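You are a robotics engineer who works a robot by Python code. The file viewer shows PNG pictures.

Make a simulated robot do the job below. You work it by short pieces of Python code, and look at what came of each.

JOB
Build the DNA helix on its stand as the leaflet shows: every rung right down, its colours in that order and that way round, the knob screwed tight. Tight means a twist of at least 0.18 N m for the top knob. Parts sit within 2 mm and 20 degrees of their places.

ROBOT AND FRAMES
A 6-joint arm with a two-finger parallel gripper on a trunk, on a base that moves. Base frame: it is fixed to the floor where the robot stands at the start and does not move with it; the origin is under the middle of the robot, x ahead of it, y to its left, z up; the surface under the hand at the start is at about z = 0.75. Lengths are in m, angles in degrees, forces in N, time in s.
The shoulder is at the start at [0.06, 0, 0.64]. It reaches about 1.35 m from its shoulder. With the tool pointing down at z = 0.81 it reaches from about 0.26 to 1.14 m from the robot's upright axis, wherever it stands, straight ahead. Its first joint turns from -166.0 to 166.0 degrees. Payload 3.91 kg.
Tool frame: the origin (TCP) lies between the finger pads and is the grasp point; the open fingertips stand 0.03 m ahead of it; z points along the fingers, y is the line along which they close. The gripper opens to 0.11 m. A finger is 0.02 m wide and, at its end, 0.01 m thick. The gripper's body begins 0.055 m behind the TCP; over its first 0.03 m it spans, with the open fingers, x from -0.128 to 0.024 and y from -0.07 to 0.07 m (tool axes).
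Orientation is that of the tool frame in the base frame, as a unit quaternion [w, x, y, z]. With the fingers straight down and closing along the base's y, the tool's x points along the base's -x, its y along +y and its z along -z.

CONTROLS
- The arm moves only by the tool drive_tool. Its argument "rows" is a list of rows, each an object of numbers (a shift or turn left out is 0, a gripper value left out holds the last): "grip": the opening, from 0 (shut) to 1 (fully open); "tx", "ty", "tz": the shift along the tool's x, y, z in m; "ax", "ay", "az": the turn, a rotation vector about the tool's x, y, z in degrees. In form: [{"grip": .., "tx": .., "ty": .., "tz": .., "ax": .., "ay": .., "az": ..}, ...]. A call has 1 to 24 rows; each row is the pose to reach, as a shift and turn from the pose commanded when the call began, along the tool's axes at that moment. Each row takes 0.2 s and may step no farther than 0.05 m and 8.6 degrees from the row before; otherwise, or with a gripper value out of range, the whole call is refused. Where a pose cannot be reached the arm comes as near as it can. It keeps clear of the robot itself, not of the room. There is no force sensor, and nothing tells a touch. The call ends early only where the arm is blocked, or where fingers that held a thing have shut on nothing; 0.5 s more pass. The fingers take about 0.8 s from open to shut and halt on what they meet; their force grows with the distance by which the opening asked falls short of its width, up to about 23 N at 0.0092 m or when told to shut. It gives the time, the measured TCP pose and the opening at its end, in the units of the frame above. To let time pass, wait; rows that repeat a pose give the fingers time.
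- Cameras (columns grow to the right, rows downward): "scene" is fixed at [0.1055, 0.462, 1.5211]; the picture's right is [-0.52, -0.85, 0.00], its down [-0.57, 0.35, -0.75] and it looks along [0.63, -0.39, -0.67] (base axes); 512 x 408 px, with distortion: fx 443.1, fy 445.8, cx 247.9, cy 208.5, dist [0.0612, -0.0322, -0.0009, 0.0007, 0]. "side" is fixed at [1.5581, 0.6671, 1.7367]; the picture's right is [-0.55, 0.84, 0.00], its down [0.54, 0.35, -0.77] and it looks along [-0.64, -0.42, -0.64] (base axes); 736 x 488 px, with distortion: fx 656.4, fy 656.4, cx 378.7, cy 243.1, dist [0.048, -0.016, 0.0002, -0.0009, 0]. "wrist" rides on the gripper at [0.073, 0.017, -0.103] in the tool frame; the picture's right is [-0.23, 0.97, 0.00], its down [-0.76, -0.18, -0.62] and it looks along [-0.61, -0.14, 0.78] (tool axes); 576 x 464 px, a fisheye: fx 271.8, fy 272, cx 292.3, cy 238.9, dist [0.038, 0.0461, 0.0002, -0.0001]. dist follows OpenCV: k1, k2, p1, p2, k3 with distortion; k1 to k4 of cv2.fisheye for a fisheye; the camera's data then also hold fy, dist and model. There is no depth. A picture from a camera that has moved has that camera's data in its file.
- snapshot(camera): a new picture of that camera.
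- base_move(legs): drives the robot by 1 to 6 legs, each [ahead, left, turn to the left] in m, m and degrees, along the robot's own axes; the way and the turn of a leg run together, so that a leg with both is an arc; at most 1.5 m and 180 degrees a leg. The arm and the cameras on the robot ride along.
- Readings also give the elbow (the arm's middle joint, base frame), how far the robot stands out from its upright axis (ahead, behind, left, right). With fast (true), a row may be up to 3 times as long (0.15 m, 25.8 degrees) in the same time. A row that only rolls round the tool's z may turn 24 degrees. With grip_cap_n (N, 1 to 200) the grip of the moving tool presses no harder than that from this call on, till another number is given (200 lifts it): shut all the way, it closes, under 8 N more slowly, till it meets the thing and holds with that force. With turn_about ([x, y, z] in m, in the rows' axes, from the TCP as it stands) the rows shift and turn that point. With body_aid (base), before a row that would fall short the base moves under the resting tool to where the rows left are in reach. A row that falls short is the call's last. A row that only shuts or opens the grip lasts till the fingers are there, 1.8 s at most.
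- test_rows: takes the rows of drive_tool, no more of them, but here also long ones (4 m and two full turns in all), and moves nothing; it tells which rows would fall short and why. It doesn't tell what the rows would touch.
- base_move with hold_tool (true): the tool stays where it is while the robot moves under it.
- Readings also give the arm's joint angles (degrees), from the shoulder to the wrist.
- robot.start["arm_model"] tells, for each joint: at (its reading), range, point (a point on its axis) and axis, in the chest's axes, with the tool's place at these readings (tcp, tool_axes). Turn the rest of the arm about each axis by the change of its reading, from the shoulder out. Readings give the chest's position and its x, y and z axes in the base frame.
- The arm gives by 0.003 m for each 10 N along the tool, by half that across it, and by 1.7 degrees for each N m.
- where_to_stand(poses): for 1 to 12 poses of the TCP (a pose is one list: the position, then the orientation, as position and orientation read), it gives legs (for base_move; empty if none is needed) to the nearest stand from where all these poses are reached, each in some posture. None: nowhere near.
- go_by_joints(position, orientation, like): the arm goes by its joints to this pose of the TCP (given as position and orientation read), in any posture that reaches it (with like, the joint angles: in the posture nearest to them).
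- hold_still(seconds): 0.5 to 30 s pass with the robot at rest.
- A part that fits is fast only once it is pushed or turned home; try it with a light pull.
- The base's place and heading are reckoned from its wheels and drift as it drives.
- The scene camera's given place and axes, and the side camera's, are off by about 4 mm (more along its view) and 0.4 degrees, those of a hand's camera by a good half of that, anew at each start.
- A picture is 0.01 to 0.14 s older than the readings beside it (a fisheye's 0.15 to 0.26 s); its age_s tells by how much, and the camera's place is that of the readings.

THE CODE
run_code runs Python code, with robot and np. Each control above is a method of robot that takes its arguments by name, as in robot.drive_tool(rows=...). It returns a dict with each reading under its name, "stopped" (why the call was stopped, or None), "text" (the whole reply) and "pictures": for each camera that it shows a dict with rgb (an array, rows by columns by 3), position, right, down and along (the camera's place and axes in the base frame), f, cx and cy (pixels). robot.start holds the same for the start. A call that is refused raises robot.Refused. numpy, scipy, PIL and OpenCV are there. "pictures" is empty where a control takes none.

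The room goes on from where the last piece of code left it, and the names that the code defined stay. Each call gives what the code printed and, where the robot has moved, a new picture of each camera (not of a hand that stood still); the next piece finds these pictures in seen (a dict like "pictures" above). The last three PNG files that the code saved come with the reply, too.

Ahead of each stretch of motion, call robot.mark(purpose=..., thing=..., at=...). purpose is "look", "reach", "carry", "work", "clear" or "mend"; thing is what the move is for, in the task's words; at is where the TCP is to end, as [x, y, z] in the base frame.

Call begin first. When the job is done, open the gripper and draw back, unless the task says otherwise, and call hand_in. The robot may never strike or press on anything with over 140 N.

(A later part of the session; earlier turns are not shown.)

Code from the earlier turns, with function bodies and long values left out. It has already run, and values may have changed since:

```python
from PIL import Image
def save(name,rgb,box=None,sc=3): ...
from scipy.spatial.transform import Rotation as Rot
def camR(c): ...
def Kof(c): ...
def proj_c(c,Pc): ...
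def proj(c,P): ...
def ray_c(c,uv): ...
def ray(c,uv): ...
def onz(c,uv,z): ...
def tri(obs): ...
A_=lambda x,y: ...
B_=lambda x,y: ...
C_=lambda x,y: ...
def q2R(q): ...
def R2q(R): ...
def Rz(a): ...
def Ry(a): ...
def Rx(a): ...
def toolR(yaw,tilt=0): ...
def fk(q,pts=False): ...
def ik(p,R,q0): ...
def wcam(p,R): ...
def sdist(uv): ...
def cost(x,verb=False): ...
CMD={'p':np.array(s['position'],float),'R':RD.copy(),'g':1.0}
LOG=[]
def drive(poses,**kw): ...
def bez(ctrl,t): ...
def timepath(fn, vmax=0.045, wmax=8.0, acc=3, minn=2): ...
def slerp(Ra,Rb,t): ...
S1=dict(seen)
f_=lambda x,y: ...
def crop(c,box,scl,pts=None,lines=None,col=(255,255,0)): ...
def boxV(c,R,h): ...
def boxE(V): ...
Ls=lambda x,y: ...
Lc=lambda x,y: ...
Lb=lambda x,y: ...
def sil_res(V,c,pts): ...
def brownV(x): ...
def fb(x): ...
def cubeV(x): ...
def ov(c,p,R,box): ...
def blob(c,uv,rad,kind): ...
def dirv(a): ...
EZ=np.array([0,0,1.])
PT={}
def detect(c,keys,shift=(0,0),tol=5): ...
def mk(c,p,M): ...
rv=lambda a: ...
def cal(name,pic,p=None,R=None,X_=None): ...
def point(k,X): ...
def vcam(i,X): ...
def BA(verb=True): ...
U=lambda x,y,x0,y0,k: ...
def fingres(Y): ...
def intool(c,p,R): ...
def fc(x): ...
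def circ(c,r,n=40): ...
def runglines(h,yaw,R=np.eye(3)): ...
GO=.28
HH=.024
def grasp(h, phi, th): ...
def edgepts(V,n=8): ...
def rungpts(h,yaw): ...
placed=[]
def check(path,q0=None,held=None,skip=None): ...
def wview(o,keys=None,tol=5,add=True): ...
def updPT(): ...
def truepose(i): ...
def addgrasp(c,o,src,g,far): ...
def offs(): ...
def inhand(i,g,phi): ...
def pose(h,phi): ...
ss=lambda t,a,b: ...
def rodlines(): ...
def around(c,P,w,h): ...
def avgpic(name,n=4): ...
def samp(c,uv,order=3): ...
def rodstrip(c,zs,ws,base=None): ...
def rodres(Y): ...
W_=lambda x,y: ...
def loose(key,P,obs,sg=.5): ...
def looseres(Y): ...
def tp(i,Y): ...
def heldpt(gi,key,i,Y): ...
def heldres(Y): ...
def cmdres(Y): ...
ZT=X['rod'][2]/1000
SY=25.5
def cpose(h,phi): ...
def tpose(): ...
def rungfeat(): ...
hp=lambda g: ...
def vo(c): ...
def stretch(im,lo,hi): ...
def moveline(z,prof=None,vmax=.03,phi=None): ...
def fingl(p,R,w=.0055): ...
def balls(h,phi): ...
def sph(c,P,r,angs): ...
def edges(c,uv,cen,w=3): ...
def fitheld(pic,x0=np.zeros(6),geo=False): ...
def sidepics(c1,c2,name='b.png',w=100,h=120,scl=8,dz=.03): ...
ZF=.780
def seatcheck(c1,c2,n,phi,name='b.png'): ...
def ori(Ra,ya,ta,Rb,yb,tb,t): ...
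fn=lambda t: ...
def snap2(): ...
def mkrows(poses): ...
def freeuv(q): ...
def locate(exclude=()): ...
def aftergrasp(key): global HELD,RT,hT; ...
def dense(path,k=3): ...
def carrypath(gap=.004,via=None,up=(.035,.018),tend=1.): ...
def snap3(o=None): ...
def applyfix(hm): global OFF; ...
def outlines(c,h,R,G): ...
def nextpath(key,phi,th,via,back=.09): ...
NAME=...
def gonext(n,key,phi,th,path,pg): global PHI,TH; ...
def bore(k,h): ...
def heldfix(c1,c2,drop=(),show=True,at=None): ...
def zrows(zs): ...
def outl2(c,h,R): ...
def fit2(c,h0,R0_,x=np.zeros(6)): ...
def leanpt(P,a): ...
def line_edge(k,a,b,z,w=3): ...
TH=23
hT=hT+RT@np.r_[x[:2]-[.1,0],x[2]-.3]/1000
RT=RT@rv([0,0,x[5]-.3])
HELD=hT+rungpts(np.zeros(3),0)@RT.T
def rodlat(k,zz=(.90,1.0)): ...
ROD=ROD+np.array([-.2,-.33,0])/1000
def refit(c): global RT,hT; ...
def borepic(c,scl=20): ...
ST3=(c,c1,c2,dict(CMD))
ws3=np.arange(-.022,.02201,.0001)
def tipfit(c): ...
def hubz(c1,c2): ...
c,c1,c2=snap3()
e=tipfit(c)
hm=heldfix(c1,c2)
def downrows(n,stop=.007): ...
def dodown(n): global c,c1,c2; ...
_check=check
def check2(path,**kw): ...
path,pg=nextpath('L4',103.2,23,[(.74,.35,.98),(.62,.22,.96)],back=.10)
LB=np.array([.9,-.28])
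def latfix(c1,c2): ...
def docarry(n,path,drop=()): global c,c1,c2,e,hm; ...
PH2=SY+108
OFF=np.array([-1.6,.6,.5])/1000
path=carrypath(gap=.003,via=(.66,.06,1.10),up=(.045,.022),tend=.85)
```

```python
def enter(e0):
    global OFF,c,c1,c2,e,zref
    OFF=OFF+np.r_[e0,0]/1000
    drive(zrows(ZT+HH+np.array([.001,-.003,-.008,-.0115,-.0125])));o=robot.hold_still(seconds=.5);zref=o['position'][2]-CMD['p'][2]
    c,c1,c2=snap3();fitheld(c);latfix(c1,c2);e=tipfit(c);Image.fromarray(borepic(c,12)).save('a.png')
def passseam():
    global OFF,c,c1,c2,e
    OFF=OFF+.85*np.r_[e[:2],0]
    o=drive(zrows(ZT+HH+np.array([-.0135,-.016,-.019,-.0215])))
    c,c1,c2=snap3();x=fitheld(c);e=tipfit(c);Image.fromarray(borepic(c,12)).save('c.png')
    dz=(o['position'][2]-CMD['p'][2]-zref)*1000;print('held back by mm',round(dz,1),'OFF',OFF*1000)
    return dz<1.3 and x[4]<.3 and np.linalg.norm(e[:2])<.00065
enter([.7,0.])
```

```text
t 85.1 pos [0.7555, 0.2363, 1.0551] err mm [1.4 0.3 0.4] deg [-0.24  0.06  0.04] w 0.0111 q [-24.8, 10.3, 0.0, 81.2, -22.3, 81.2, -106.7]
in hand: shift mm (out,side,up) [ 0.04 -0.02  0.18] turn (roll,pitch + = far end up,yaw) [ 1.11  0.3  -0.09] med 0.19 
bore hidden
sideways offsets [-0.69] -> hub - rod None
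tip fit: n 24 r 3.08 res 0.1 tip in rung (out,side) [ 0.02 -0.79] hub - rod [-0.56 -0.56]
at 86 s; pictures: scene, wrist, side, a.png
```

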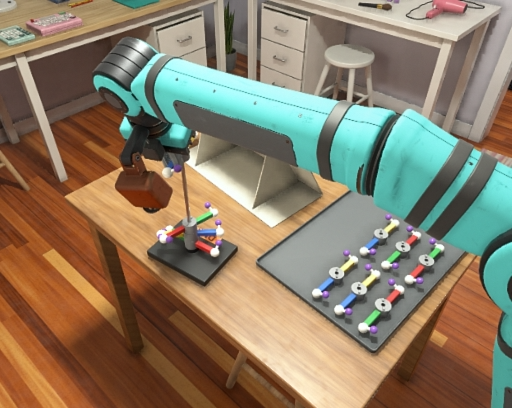

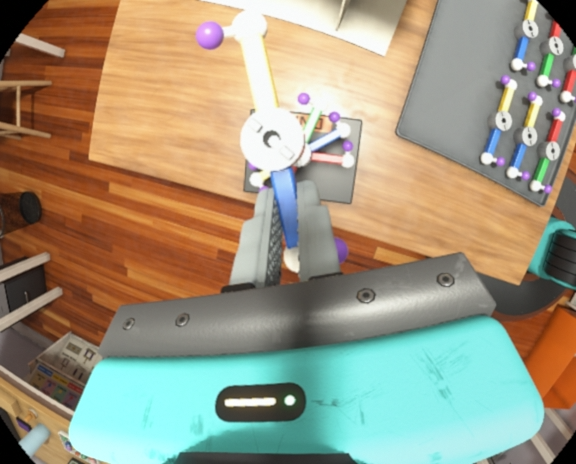

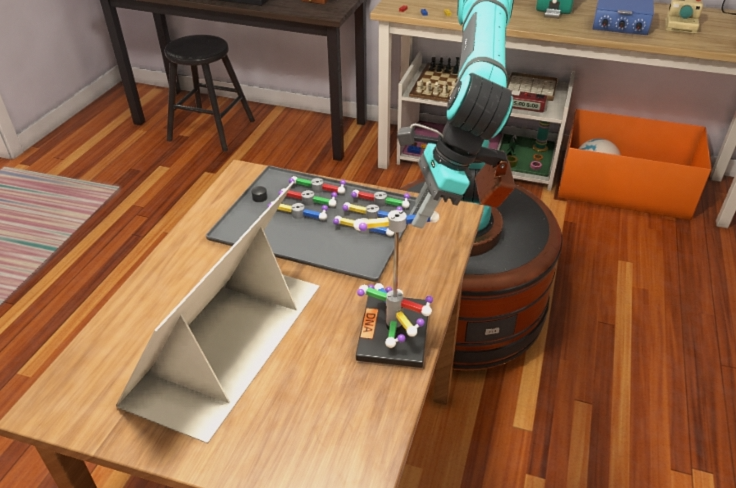

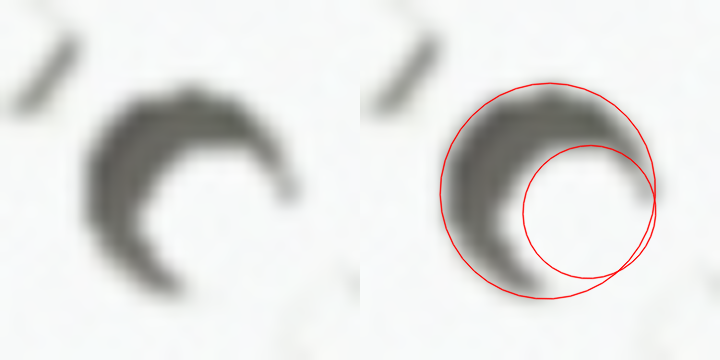

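```python
if passseam(): dodown(4)
```

```text
t 86.9 pos [0.7554, 0.2373, 1.0467] err mm [0.8 0.8 1. ] deg [-0.24  0.06  0.04] w 0.0111 q [-24.8, 10.3, 0.0, 82.2, -22.3, 80.3, -106.3]
in hand: shift mm (out,side,up) [0.05 0.01 0.15] turn (roll,pitch + = far end up,yaw) [ 0.54  0.17 -0.1 ] med 0.16 
tip fit: n 36 r 3.15 res 0.08 tip in rung (out,side) [ 0.06 -0.51] hub - rod [-0.32 -0.39]
held back by mm 0.4 OFF [-1.375  0.121  0.5  ]
t 89.2 pos [0.7533, 0.2368, 0.8902] err mm [-1.3  0.3 -0.3] deg [-0.24  0.06  0.04] w 0.0111 q [-24.9, 11.7, 0.0, 96.6, -24.2, 65.7, -99.7]
in hand: shift mm (out,side,up) [ 0.02 -0.08 -0.46] turn (roll,pitch + = far end up,yaw) [ 0.54  0.6  -0.26] med 0.13 
t 89.9 pos [0.7544, 0.2376, 0.8866] err mm [-0.2  1.1  3.9] deg [-0.27 -0.07 -0.1 ] w 0.0111 q [-24.9, 11.8, 0.0, 97.0, -24.5, 65.2, -99.3]
in hand: shift mm (out,side,up) [ 0.06 -0.04 -0.61] turn (roll,pitch + = far end up,yaw) [ 0.35  0.71 -0.28] med 0.17 
  ball 0 cam 0 [-0.74 -0.48] size 1.05 px per mm up [-0.05 -0.35]
  ball 1 cam 1 [-0.   -0.08] size 0.94 px per mm up [-0.01 -0.38]
at 90 s; pictures: scene, wrist, side, c.png, b.png
```

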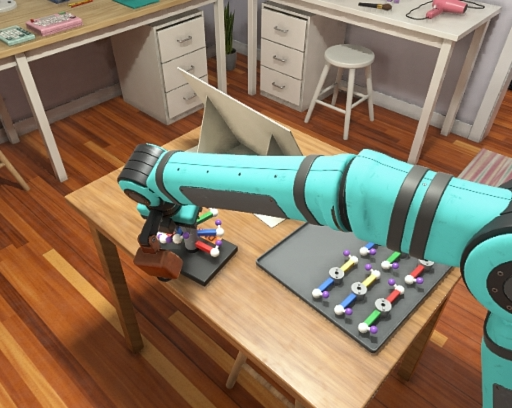

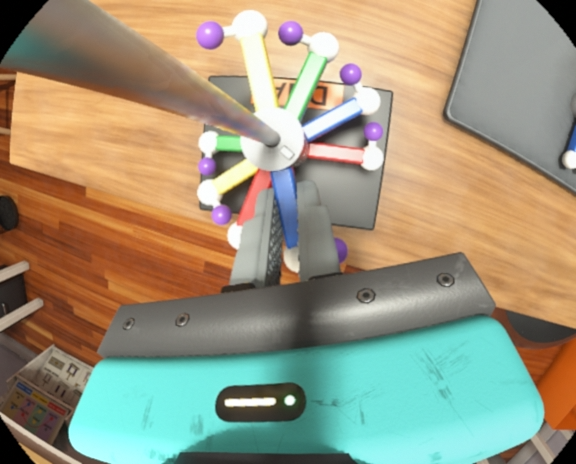

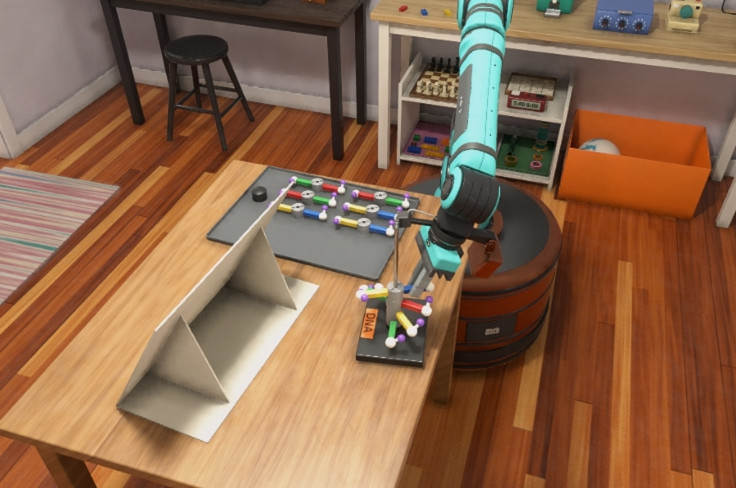

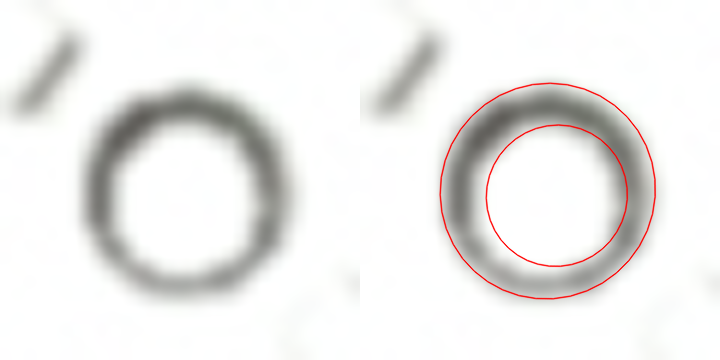

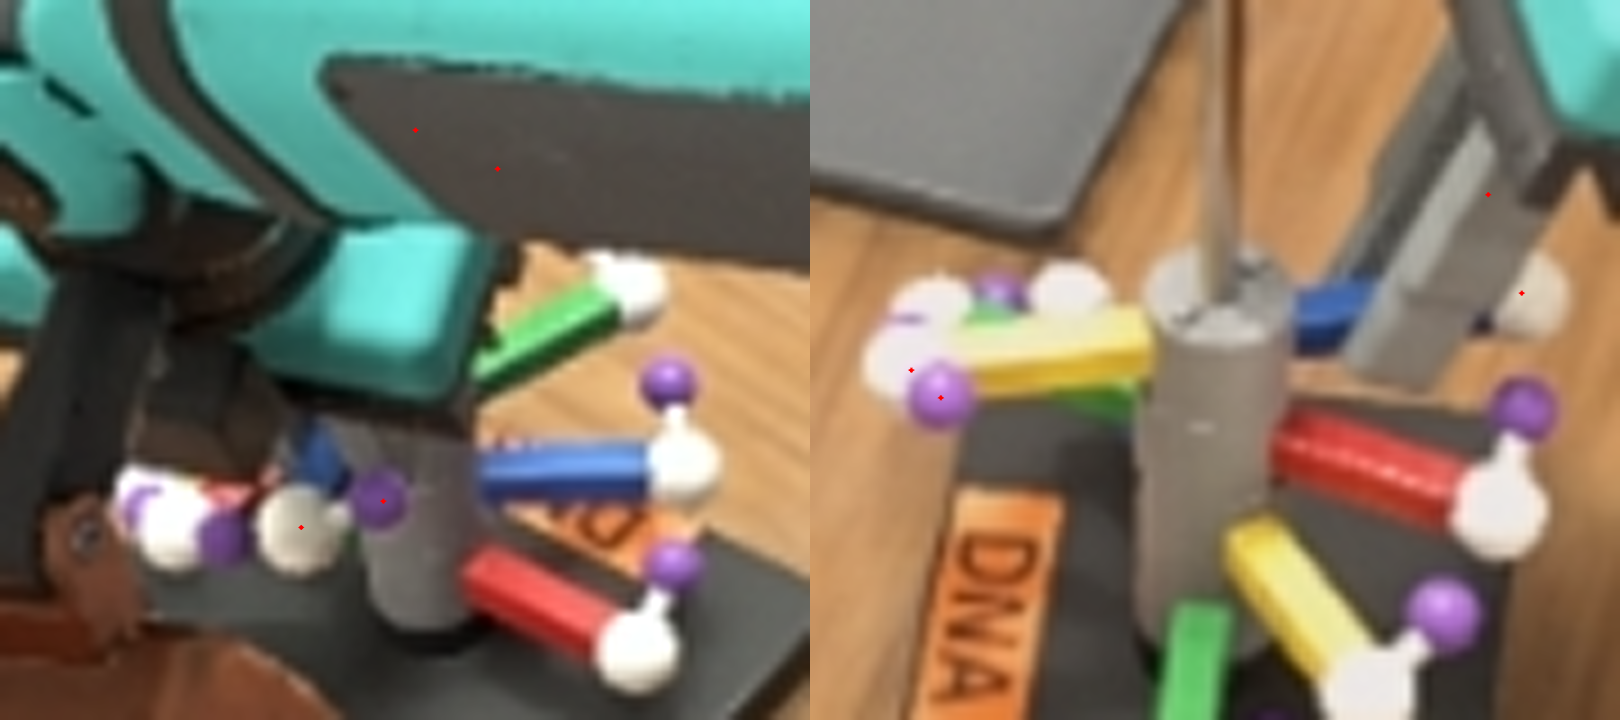

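```python
def zrows(zs): return [(*cpose(ROD+z*EZ,PH2),None) for z in zs]
path,pg=nextpath('L2',103.2,23,[(.62,.24,.97)],back=.10);check2(path,skip='L2')
gonext(5,'L2',103.2,23,path,pg)
```

```text
n 51 close: {('hand', 'rod'): (0.012, 2), ('hand', 'helix'): (0.048, 0), ('tip', 'rod'): (0.025, 2), ('tip', 'tray'): (0.043, 44), ('tip', 'helix'): (-0.009, 3)} qmin [ -27.   -8.    0.   96.  -27.   59. -100.] qmax [-11.  12.   0. 129. -24.  75. -77.] dq 2.0
17 rows; every row is in reach
t 90.6 pos [0.7552, 0.2378, 0.8859] err mm [0.6 1.3 2.2] deg [-0.09  0.36 -0.09] w 0.031 q [-24.8, 12.0, 0.0, 96.9, -24.2, 65.3, -99.6]
t 95.1 pos [0.538, 0.015, 0.7871] err mm [-1.3  0.4  0.2] deg [ 0.27 -0.18  0.02] w 0.011 q [-11.4, -6.2, 0.0, 128.9, -26.8, 59.4, -77.5]
  ball 0 cam 0 [-1.47 -1.  ] size 1.15 px per mm up [-0.05 -0.35]
  ball 0 cam 1 [0.4  1.08] size 0.91 px per mm up [ 0.03 -0.38]
ball 0 off mm [3.1 2.2 1. ]
  ball 1 cam 0 [ 1.09 -0.64] size 0.91 px per mm up [-0.04 -0.34]
  ball 1 cam 1 [-1.23 -0.74] size 0.92 px per mm up [-0.01 -0.38]
ball 1 off mm [ 0.1 -2.8  0.6]
4 features; true-cmd [-1.28  0.2   0.02] [ 0.   -0.07 -0.35] rms px 0.27
in hand: shift mm (out,side,up) [-0.02  0.57 -0.3 ] turn (roll,pitch + = far end up,yaw) [-0.11  0.16 -0.65] med 0.15 
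hub in tool, from nominal mm [-0.8253  0.0739  0.6705] [ 0.0652 -0.01   -0.3008]
at 95 s; pictures: scene, wrist, side, b.png
```

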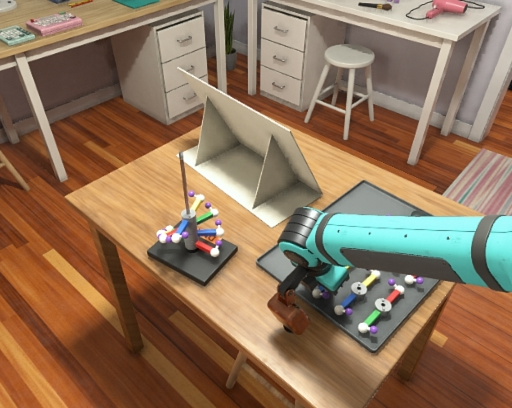

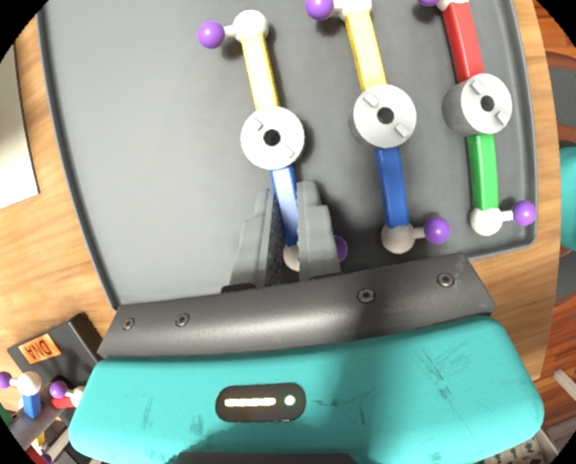

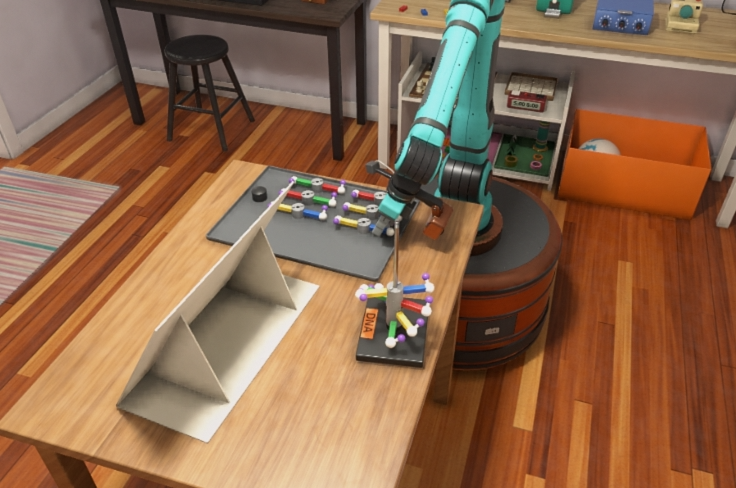

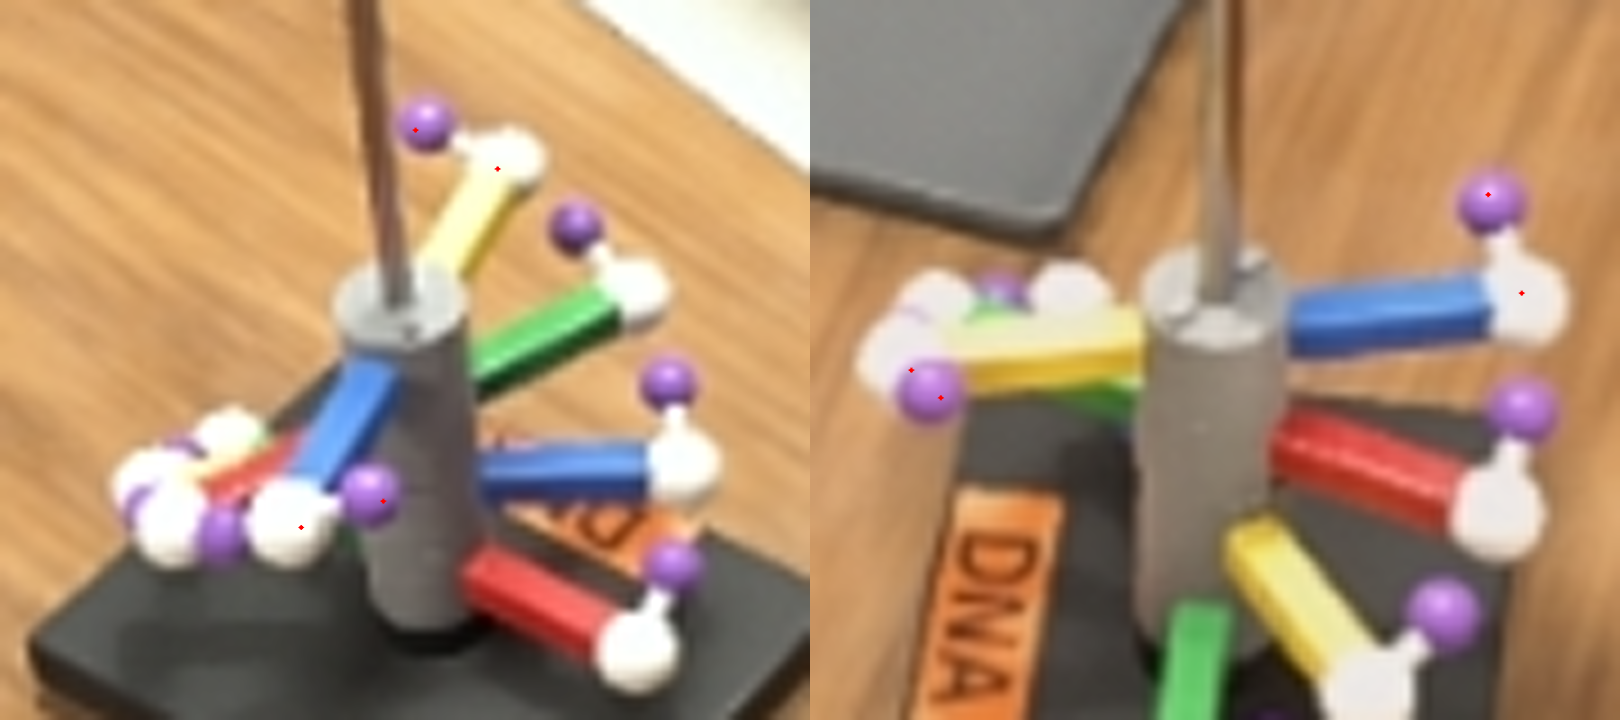

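```python
OFFT=np.array([-1.2,0,.2])/1000
PH2=SY+144-1.5;OFF=np.array([-1.4,0.,.4])/1000
path=carrypath(gap=.003,via=(.60,.06,1.10),up=(.045,.022),tend=.85);check2(path,held=HELD)
docarry(5,path)
```

```text
n 51 close: {('tip', 'rod'): (0.029, 50), ('tip', 'tray'): (0.043, 2), ('held', 'rod'): (0.015, 50), ('held', 'tray'): (0.022, 0)} qmin [ -21.   -9.    0.   85.  -27.   60. -145.] qmax [-11.   5.   0. 128. -13.  78. -78.] dq 3.0
17 rows; every row is in reach
t 99.4 pos [0.7428, 0.2147, 1.0706] err mm [ 2.   1.6 -0.6] deg [-0.02  0.16 -0.16] w 0.011 q [-20.9, 4.6, 0.0, 86.5, -13.0, 69.5, -144.9]
in hand: shift mm (out,side,up) [ 0.12 -0.18 -0.45] turn (roll,pitch + = far end up,yaw) [ 0.32  0.37 -0.17] med 0.13 
0h x; 0p0 x; 0p1 x; 1h [0.07 1.07]; 1p0 x; 1p1 [-0.06  1.89];  
 offset [ 1.33  0.98 -1.09] max res 0.19 hub - rod, bias taken off [   0.34    1.43 1060.83]
bore hidden
sideways offsets [0.31] -> hub - rod None
at 99 s; pictures: scene, wrist, side, a.png, c.png
```

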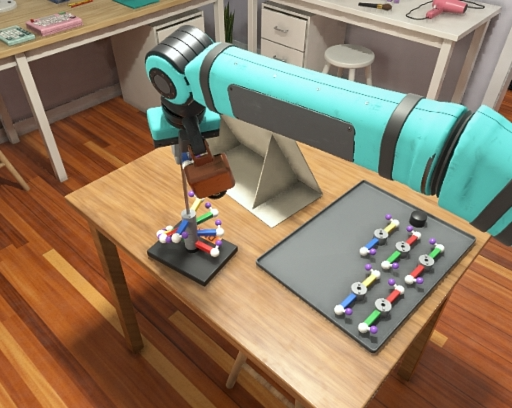

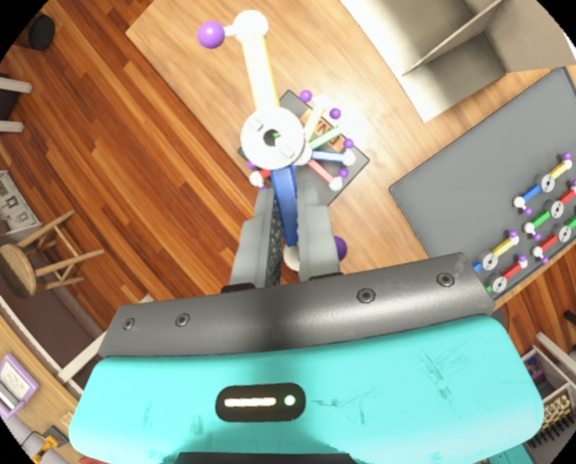

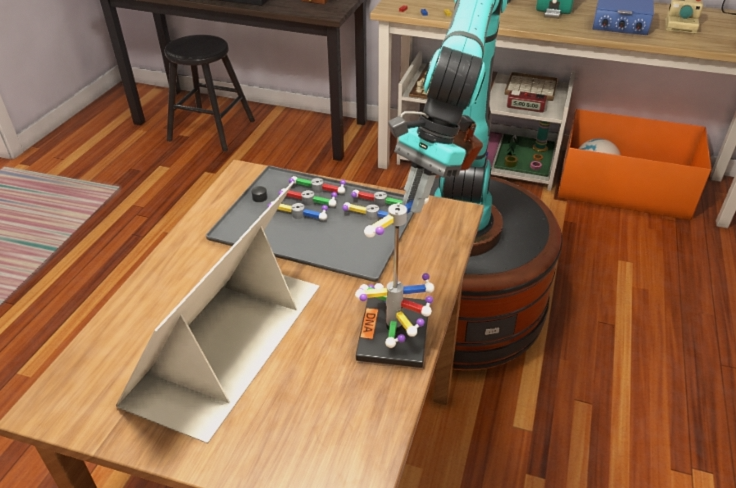

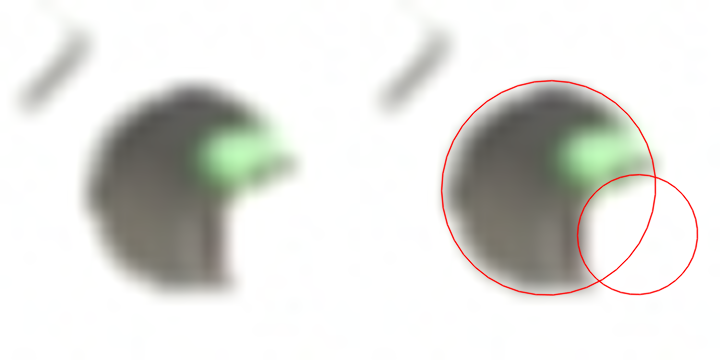

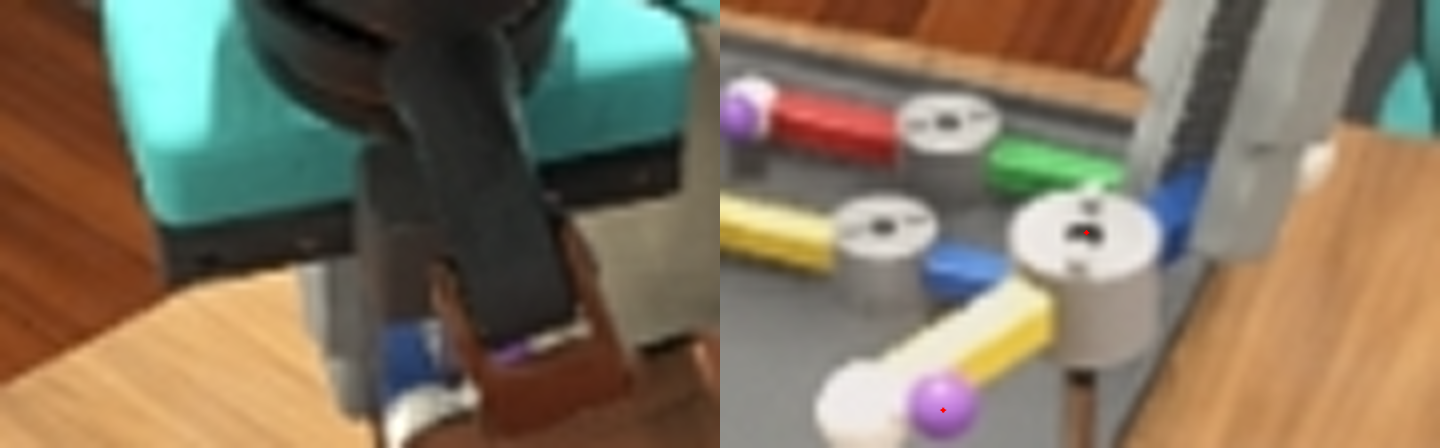

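```python
OFF[2]=0;enter([.5,1.15])
```

```text
t 100.8 pos [0.7413, 0.2114, 1.0565] err mm [ 1.  -0.3  0.4] deg [0.02 0.16 0.03] w 0.011 q [-20.7, 4.3, 0.0, 88.3, -12.9, 67.8, -145.1]
in hand: shift mm (out,side,up) [ 0.13 -0.   -0.59] turn (roll,pitch + = far end up,yaw) [0.17 0.48 0.05] med 0.14 
bore hidden
sideways offsets [-0.48] -> hub - rod None
tip fit: n 27 r 3.09 res 0.06 tip in rung (out,side) [-0.11 -1.22] hub - rod [-0.36 -1.17]
at 101 s; pictures: scene, wrist, side, a.png
```

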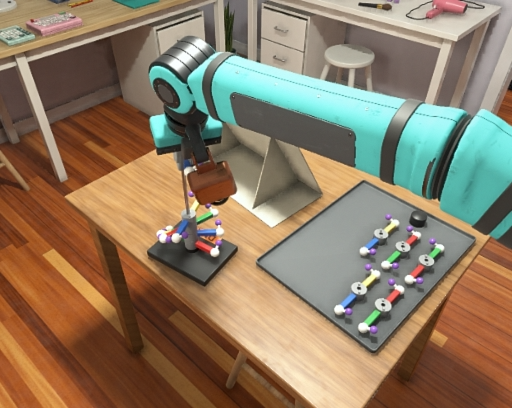

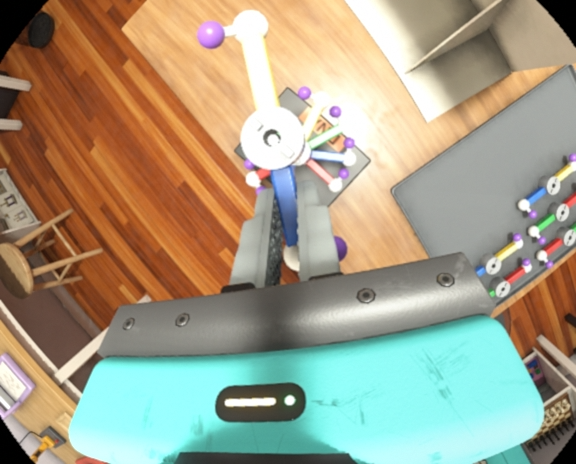

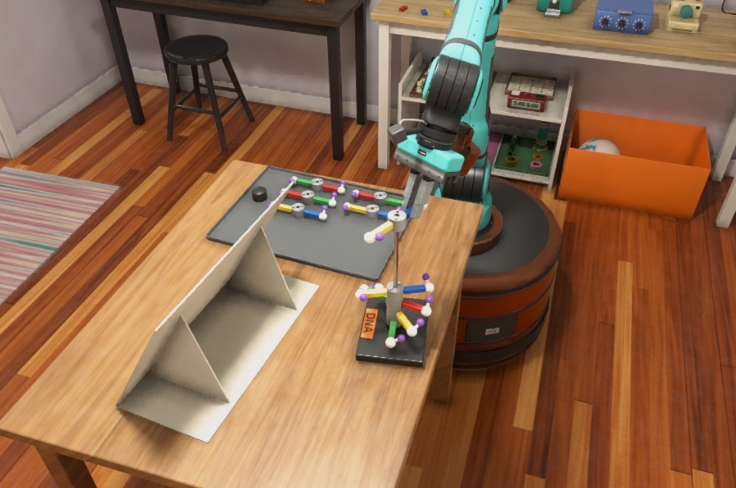

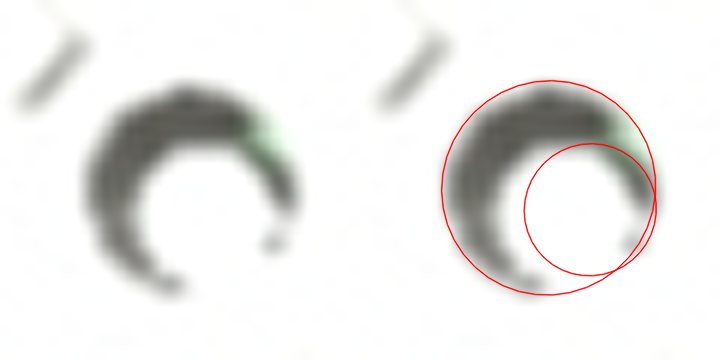

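```python
ST5=(c,c1,c2,dict(CMD));ims=[]
zs3=np.arange(1.075,.93,-.0003)
for k in (cal('side',S1['side']),ST3[2],c2):
    im,n=rodstrip(k,zs3,ws3,ROD);im=np.clip(im,0,255).astype(np.uint8).copy()
    for w in(-16,-4,4,16):im[::6,220+w*10]=(0,255,255)
    ims.append(im);print(rodlat(k,(.93,.97)))
Image.fromarray(np.hstack(ims)).save('a.png')
p,R=tpose();h=p+R@hT;Rr=R@RT
Image.fromarray(crop(c,around(c,h,80,80),10,lines=[h+circ(np.zeros(3),r)@Rr.T for r in(.0045,.016)]+[np.linspace(ROD+.78*EZ,ROD+ZT*EZ,20),circ(ROD+(ZF+4*HH)*EZ,.016)],col=(255,0,0))).save('b.png')
```

```text
(np.float64(0.49999999999987554), np.float64(3.9999999999998543))
(np.float64(-0.10000000000012083), np.float64(3.399999999999858))
(np.float64(-1.214306433183765e-13), np.float64(3.399999999999858))
at 101 s; pictures: a.png, b.png
```

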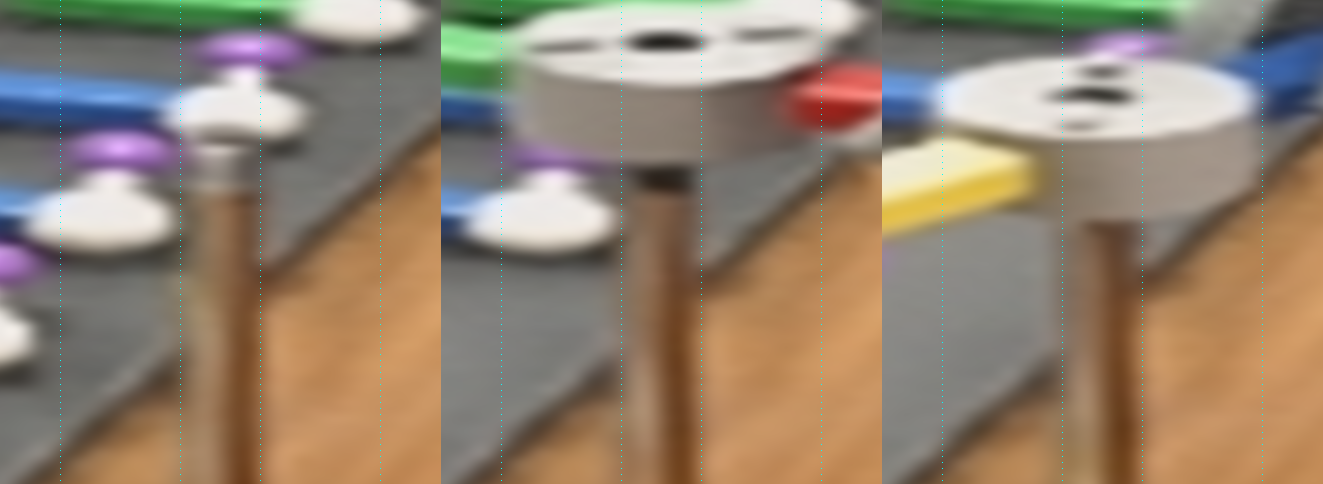

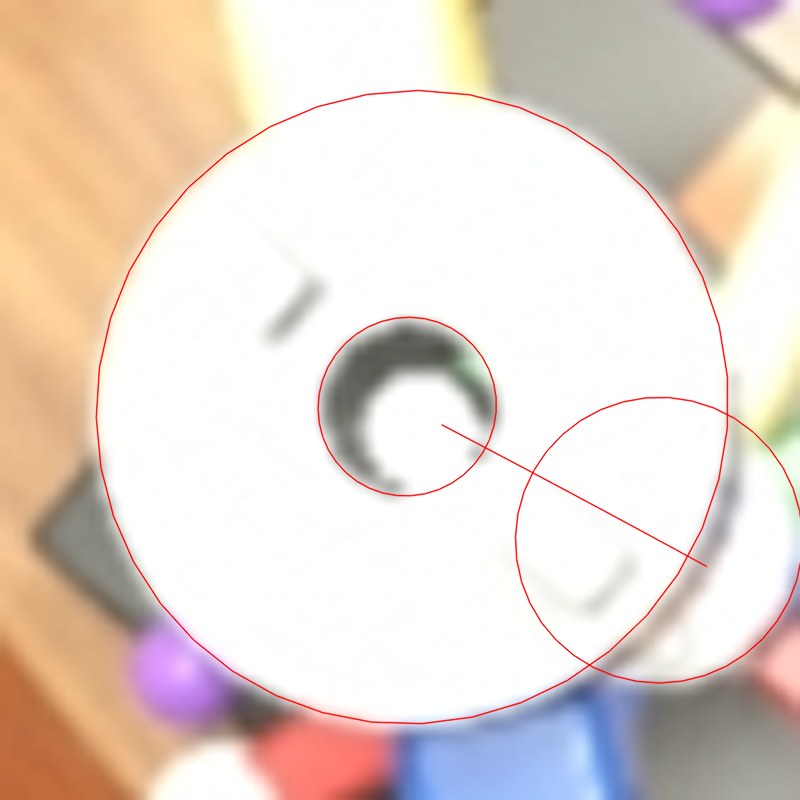

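```python
e=np.array([-.45,-.95,0])/1000
if passseam(): dodown(5)
```

```text
t 102.4 pos [0.7404, 0.2127, 1.0492] err mm [-0.2  0.2  2.1] deg [0.02 0.16 0.03] w 0.011 q [-20.7, 4.3, 0.0, 89.3, -13.0, 66.9, -144.8]
in hand: shift mm (out,side,up) [ 0.08 -0.06 -0.56] turn (roll,pitch + = far end up,yaw) [0.3  0.37 0.06] med 0.13 
tip fit: n 36 r 3.12 res 0.07 tip in rung (out,side) [ 0.01 -0.43] hub - rod [-0.08 -0.42]
held back by mm 1.7 OFF [-1.2825  0.3425  0.    ]
at 102 s; pictures: scene, wrist, side, c.png
```

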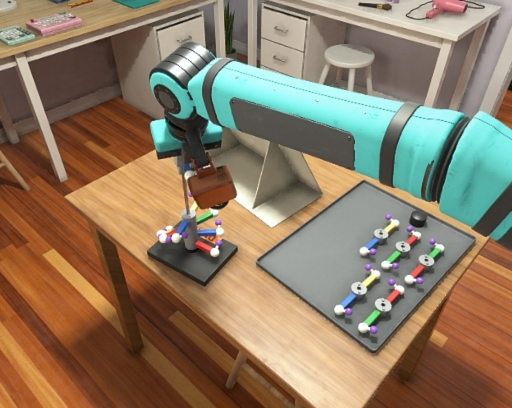

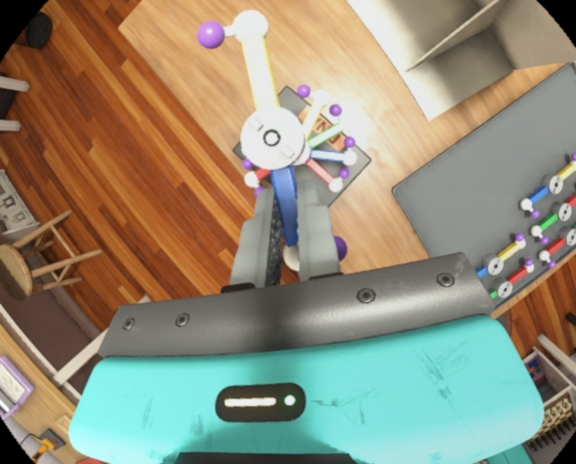

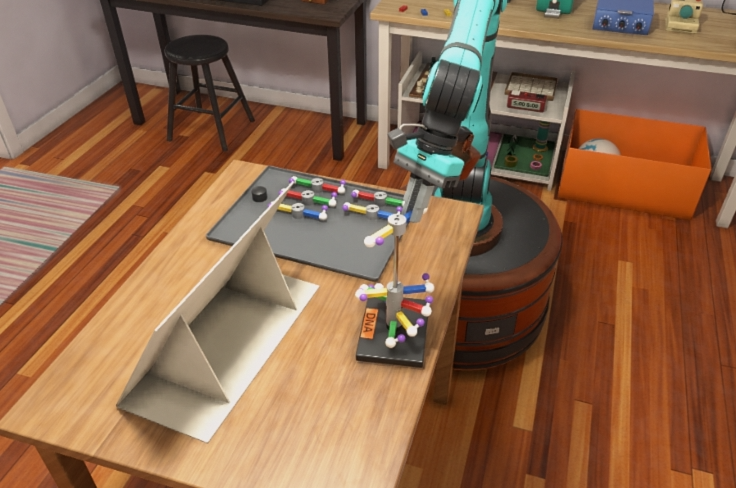

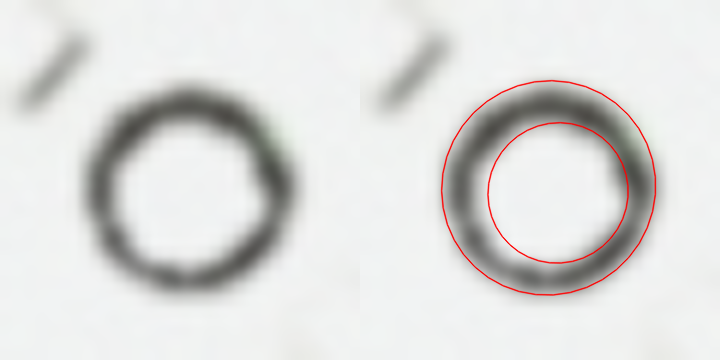

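```python
def travel(ka,kb,ha):
    # how far the far bar sank between two pictures of one fixed camera
    best=[]
    g=np.array([ha+Rz(PH2)@[a,b,z] for a in np.arange(-.07,.012,.002) for b in(-.004,0,.004) for z in(-.016,-.012,-.007,0)])
    A=samp(ka,proj(ka,g),1);ds=np.arange(0,.012,.0002)
    return ds[np.argmin([np.abs(samp(kb,proj(kb,g-d*EZ),1)-A).mean() for d in ds])]*1000
t_=travel(ST5[2],c2,ROD+(ZT+HH-.0125)*EZ);print('sank',t_,'of 9')
def passseam():
    global OFF,c,c1,c2,e
    OFF=OFF+.85*np.r_[e[:2],0];b1,b2=c1,c2;o0=LOG[-1][1]
    o=drive(zrows(ZT+HH+np.array([-.0135,-.016,-.019,-.0215])))
    c,c1,c2=snap3();x=fitheld(c);e=tipfit(c);Image.fromarray(borepic(c,12)).save('c.png')
    T=[travel(a,b,ROD+(ZT+HH-.0125)*EZ) for a,b in((b1,c1),(b2,c2))];dj=(fk(o0['joint angles'])[0]-fk(o['joint angles'])[0])[2]*1000
    da=np.degrees(Rot.from_matrix(q2R(o['orientation'])@q2R(o0['orientation']).T).magnitude())
    print('sank of 9 mm: pictures',T,'joints',dj.round(1),'deflection deg',da.round(2),'OFF',OFF*1000)
    return T[1 if 80<PH2 else 0]>8 and dj>7.5 and da<.25 and abs(x[4])<1 and np.linalg.norm(e[:2])<.00065
if t_>8:
    OFF[1]-=.0002;OFF[2]=.0003;dodown(5)
```

```text
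sank 8.8 of 9
t 104.4 pos [0.7413, 0.2133, 0.9165] err mm [0.7 0.6 0.1] deg [ 0.05  0.15 -0.08] w 0.011 q [-20.8, 5.6, 0.0, 101.5, -14.9, 53.9, -140.8]
in hand: shift mm (out,side,up) [ 0.04 -0.04 -0.55] turn (roll,pitch + = far end up,yaw) [0.2  0.34 0.06] med 0.12 
t 105.0 pos [0.7416, 0.213, 0.911] err mm [1.  0.3 2.4] deg [-0.05  0.05 -0.21] w 0.011 q [-20.8, 5.7, 0.0, 102.0, -15.2, 53.2, -140.5]
in hand: shift mm (out,side,up) [ 0.1  -0.05 -0.67] turn (roll,pitch + = far end up,yaw) [0.17 0.43 0.05] med 0.12 
  ball 1 cam 1 [-0.27  1.13] size 1.02 px per mm up [ 0.  -0.4]
at 105 s; pictures: scene, wrist, side, b.png
```

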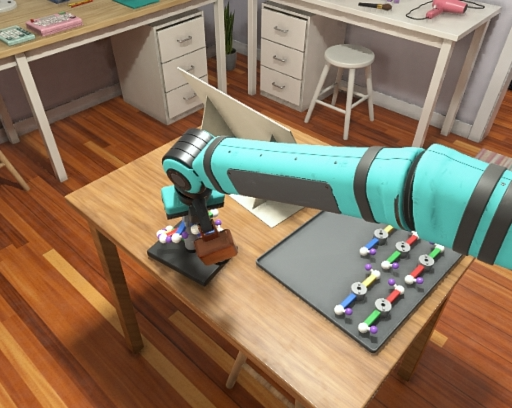

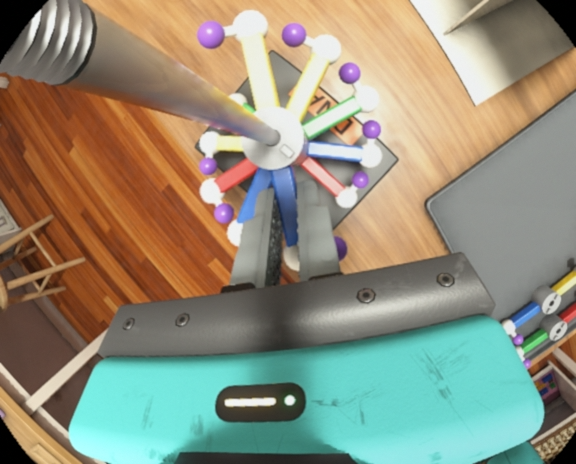

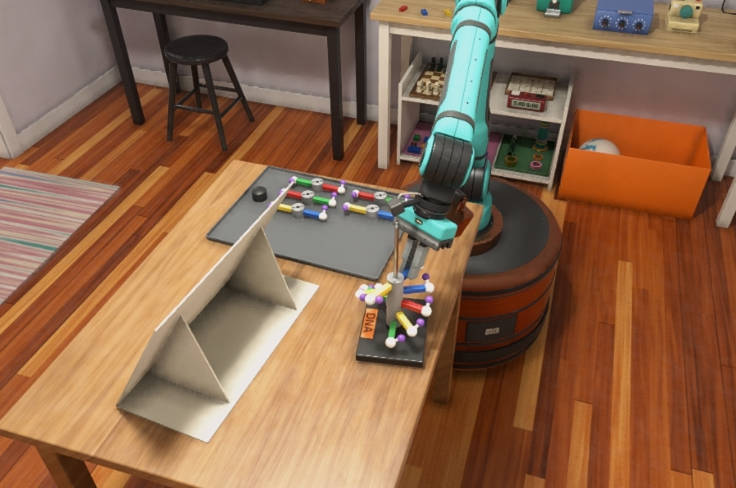

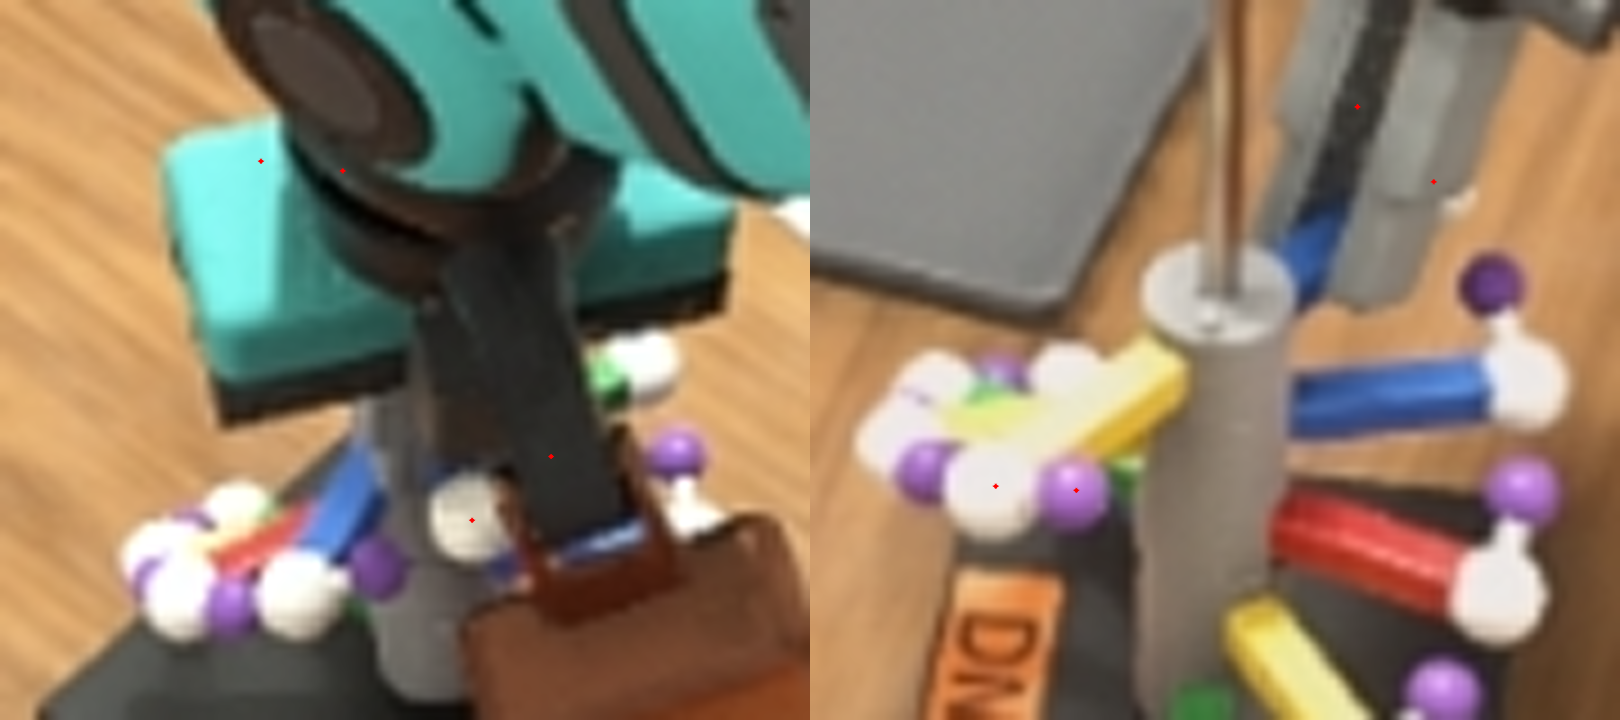

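```python
def nextpath(key,phi,th,via,back=.06,wmax=8.3):
    pg,Rg=grasp(PT[key+'h'],phi,th);pe=pg-OFFT;pa,Ra=CMD['p'].copy(),CMD['R'].copy()
    pa=pa+.001*EZ;pm=pe+.025*EZ;d=EZ*.5-Ra[:,2];d/=np.linalg.norm(d);pb=pa+.032*d
    def fn(t):
        if t<.1:return pa+(pb-pa)*t/.1,Ra,None
        t=(t-.1)/.9;return bez([pb,pb+back*d]+[np.array(v) for v in via]+[pm+.10*EZ,pm],t),ori(Ra,PH2,TH,Rg,phi,th,ss(t,.03,.88)),None
    return [(pa,Ra,GO)]+timepath(fn,acc=3,wmax=wmax)+[(pe+d*EZ,Rg,None) for d in(.012,.003)]+[(pe,Rg,None),(pe,Rg,0.)],pg
AG=.035;ZG=.0238
path,pg=nextpath('R0',103.2,14,[(.58,.12,1.0)]);check2(path,skip='R0')
gonext(6,'R0',103.2,14,path,pg)
```

```text
n 63 close: {('hand', 'rod'): (0.013, 2), ('hand', 'tray'): (0.021, 59), ('tip', 'rod'): (0.025, 0), ('tip', 'tray'): (0.031, 56), ('tip', 'helix'): (-0.01, 2)} qmin [ -21.  -15.    0.  100.  -17.   52. -141.] qmax [  19.    6.    0.  133.  -14.   70. -109.] dq 2.0
21 rows; every row is in reach
t 105.6 pos [0.7411, 0.2129, 0.91] err mm [0.5 0.2 0.4] deg [-0.06 -0.06 -0.21] w 0.031 q [-20.9, 5.8, 0.0, 102.2, -15.4, 53.0, -140.3]
t 111.2 pos [0.4668, -0.1832, 0.7888] err mm [-0.3  1.2  0.7] deg [ 0.14  0.38 -0.24] w 0.0111 q [18.9, -11.9, 0.0, 132.7, -15.0, 52.8, -113.5]
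  ball 0 cam 0 [-0.28 -0.59] size 0.94 px per mm up [-0.03 -0.36]
  ball 0 cam 1 [-0.31  0.19] size 0.92 px per mm up [ 0.02 -0.39]
ball 0 off mm [ 1.3 -0.   0.5]
  ball 1 cam 0 [ 0.   -0.54] size 0.9 px per mm up [-0.05 -0.35]
  ball 1 cam 1 [-0.18  1.16] size 1.03 px per mm up [ 0.  -0.4]
ball 1 off mm [ 1.9 -0.  -0.6]
5 features; true-cmd [-2.21 -0.49  0.65] [ 0.07  0.26 -0.2 ] rms px 0.26
in hand: shift mm (out,side,up) [0.14 1.02 0.1 ] turn (roll,pitch + = far end up,yaw) [2.93 0.88 0.09] med 0.19 
hub in tool, from nominal mm [ 0.2275 -0.2629 -0.3596] [-0.242   0.1242  0.2872]
at 111 s; pictures: scene, wrist, side, b.png
```

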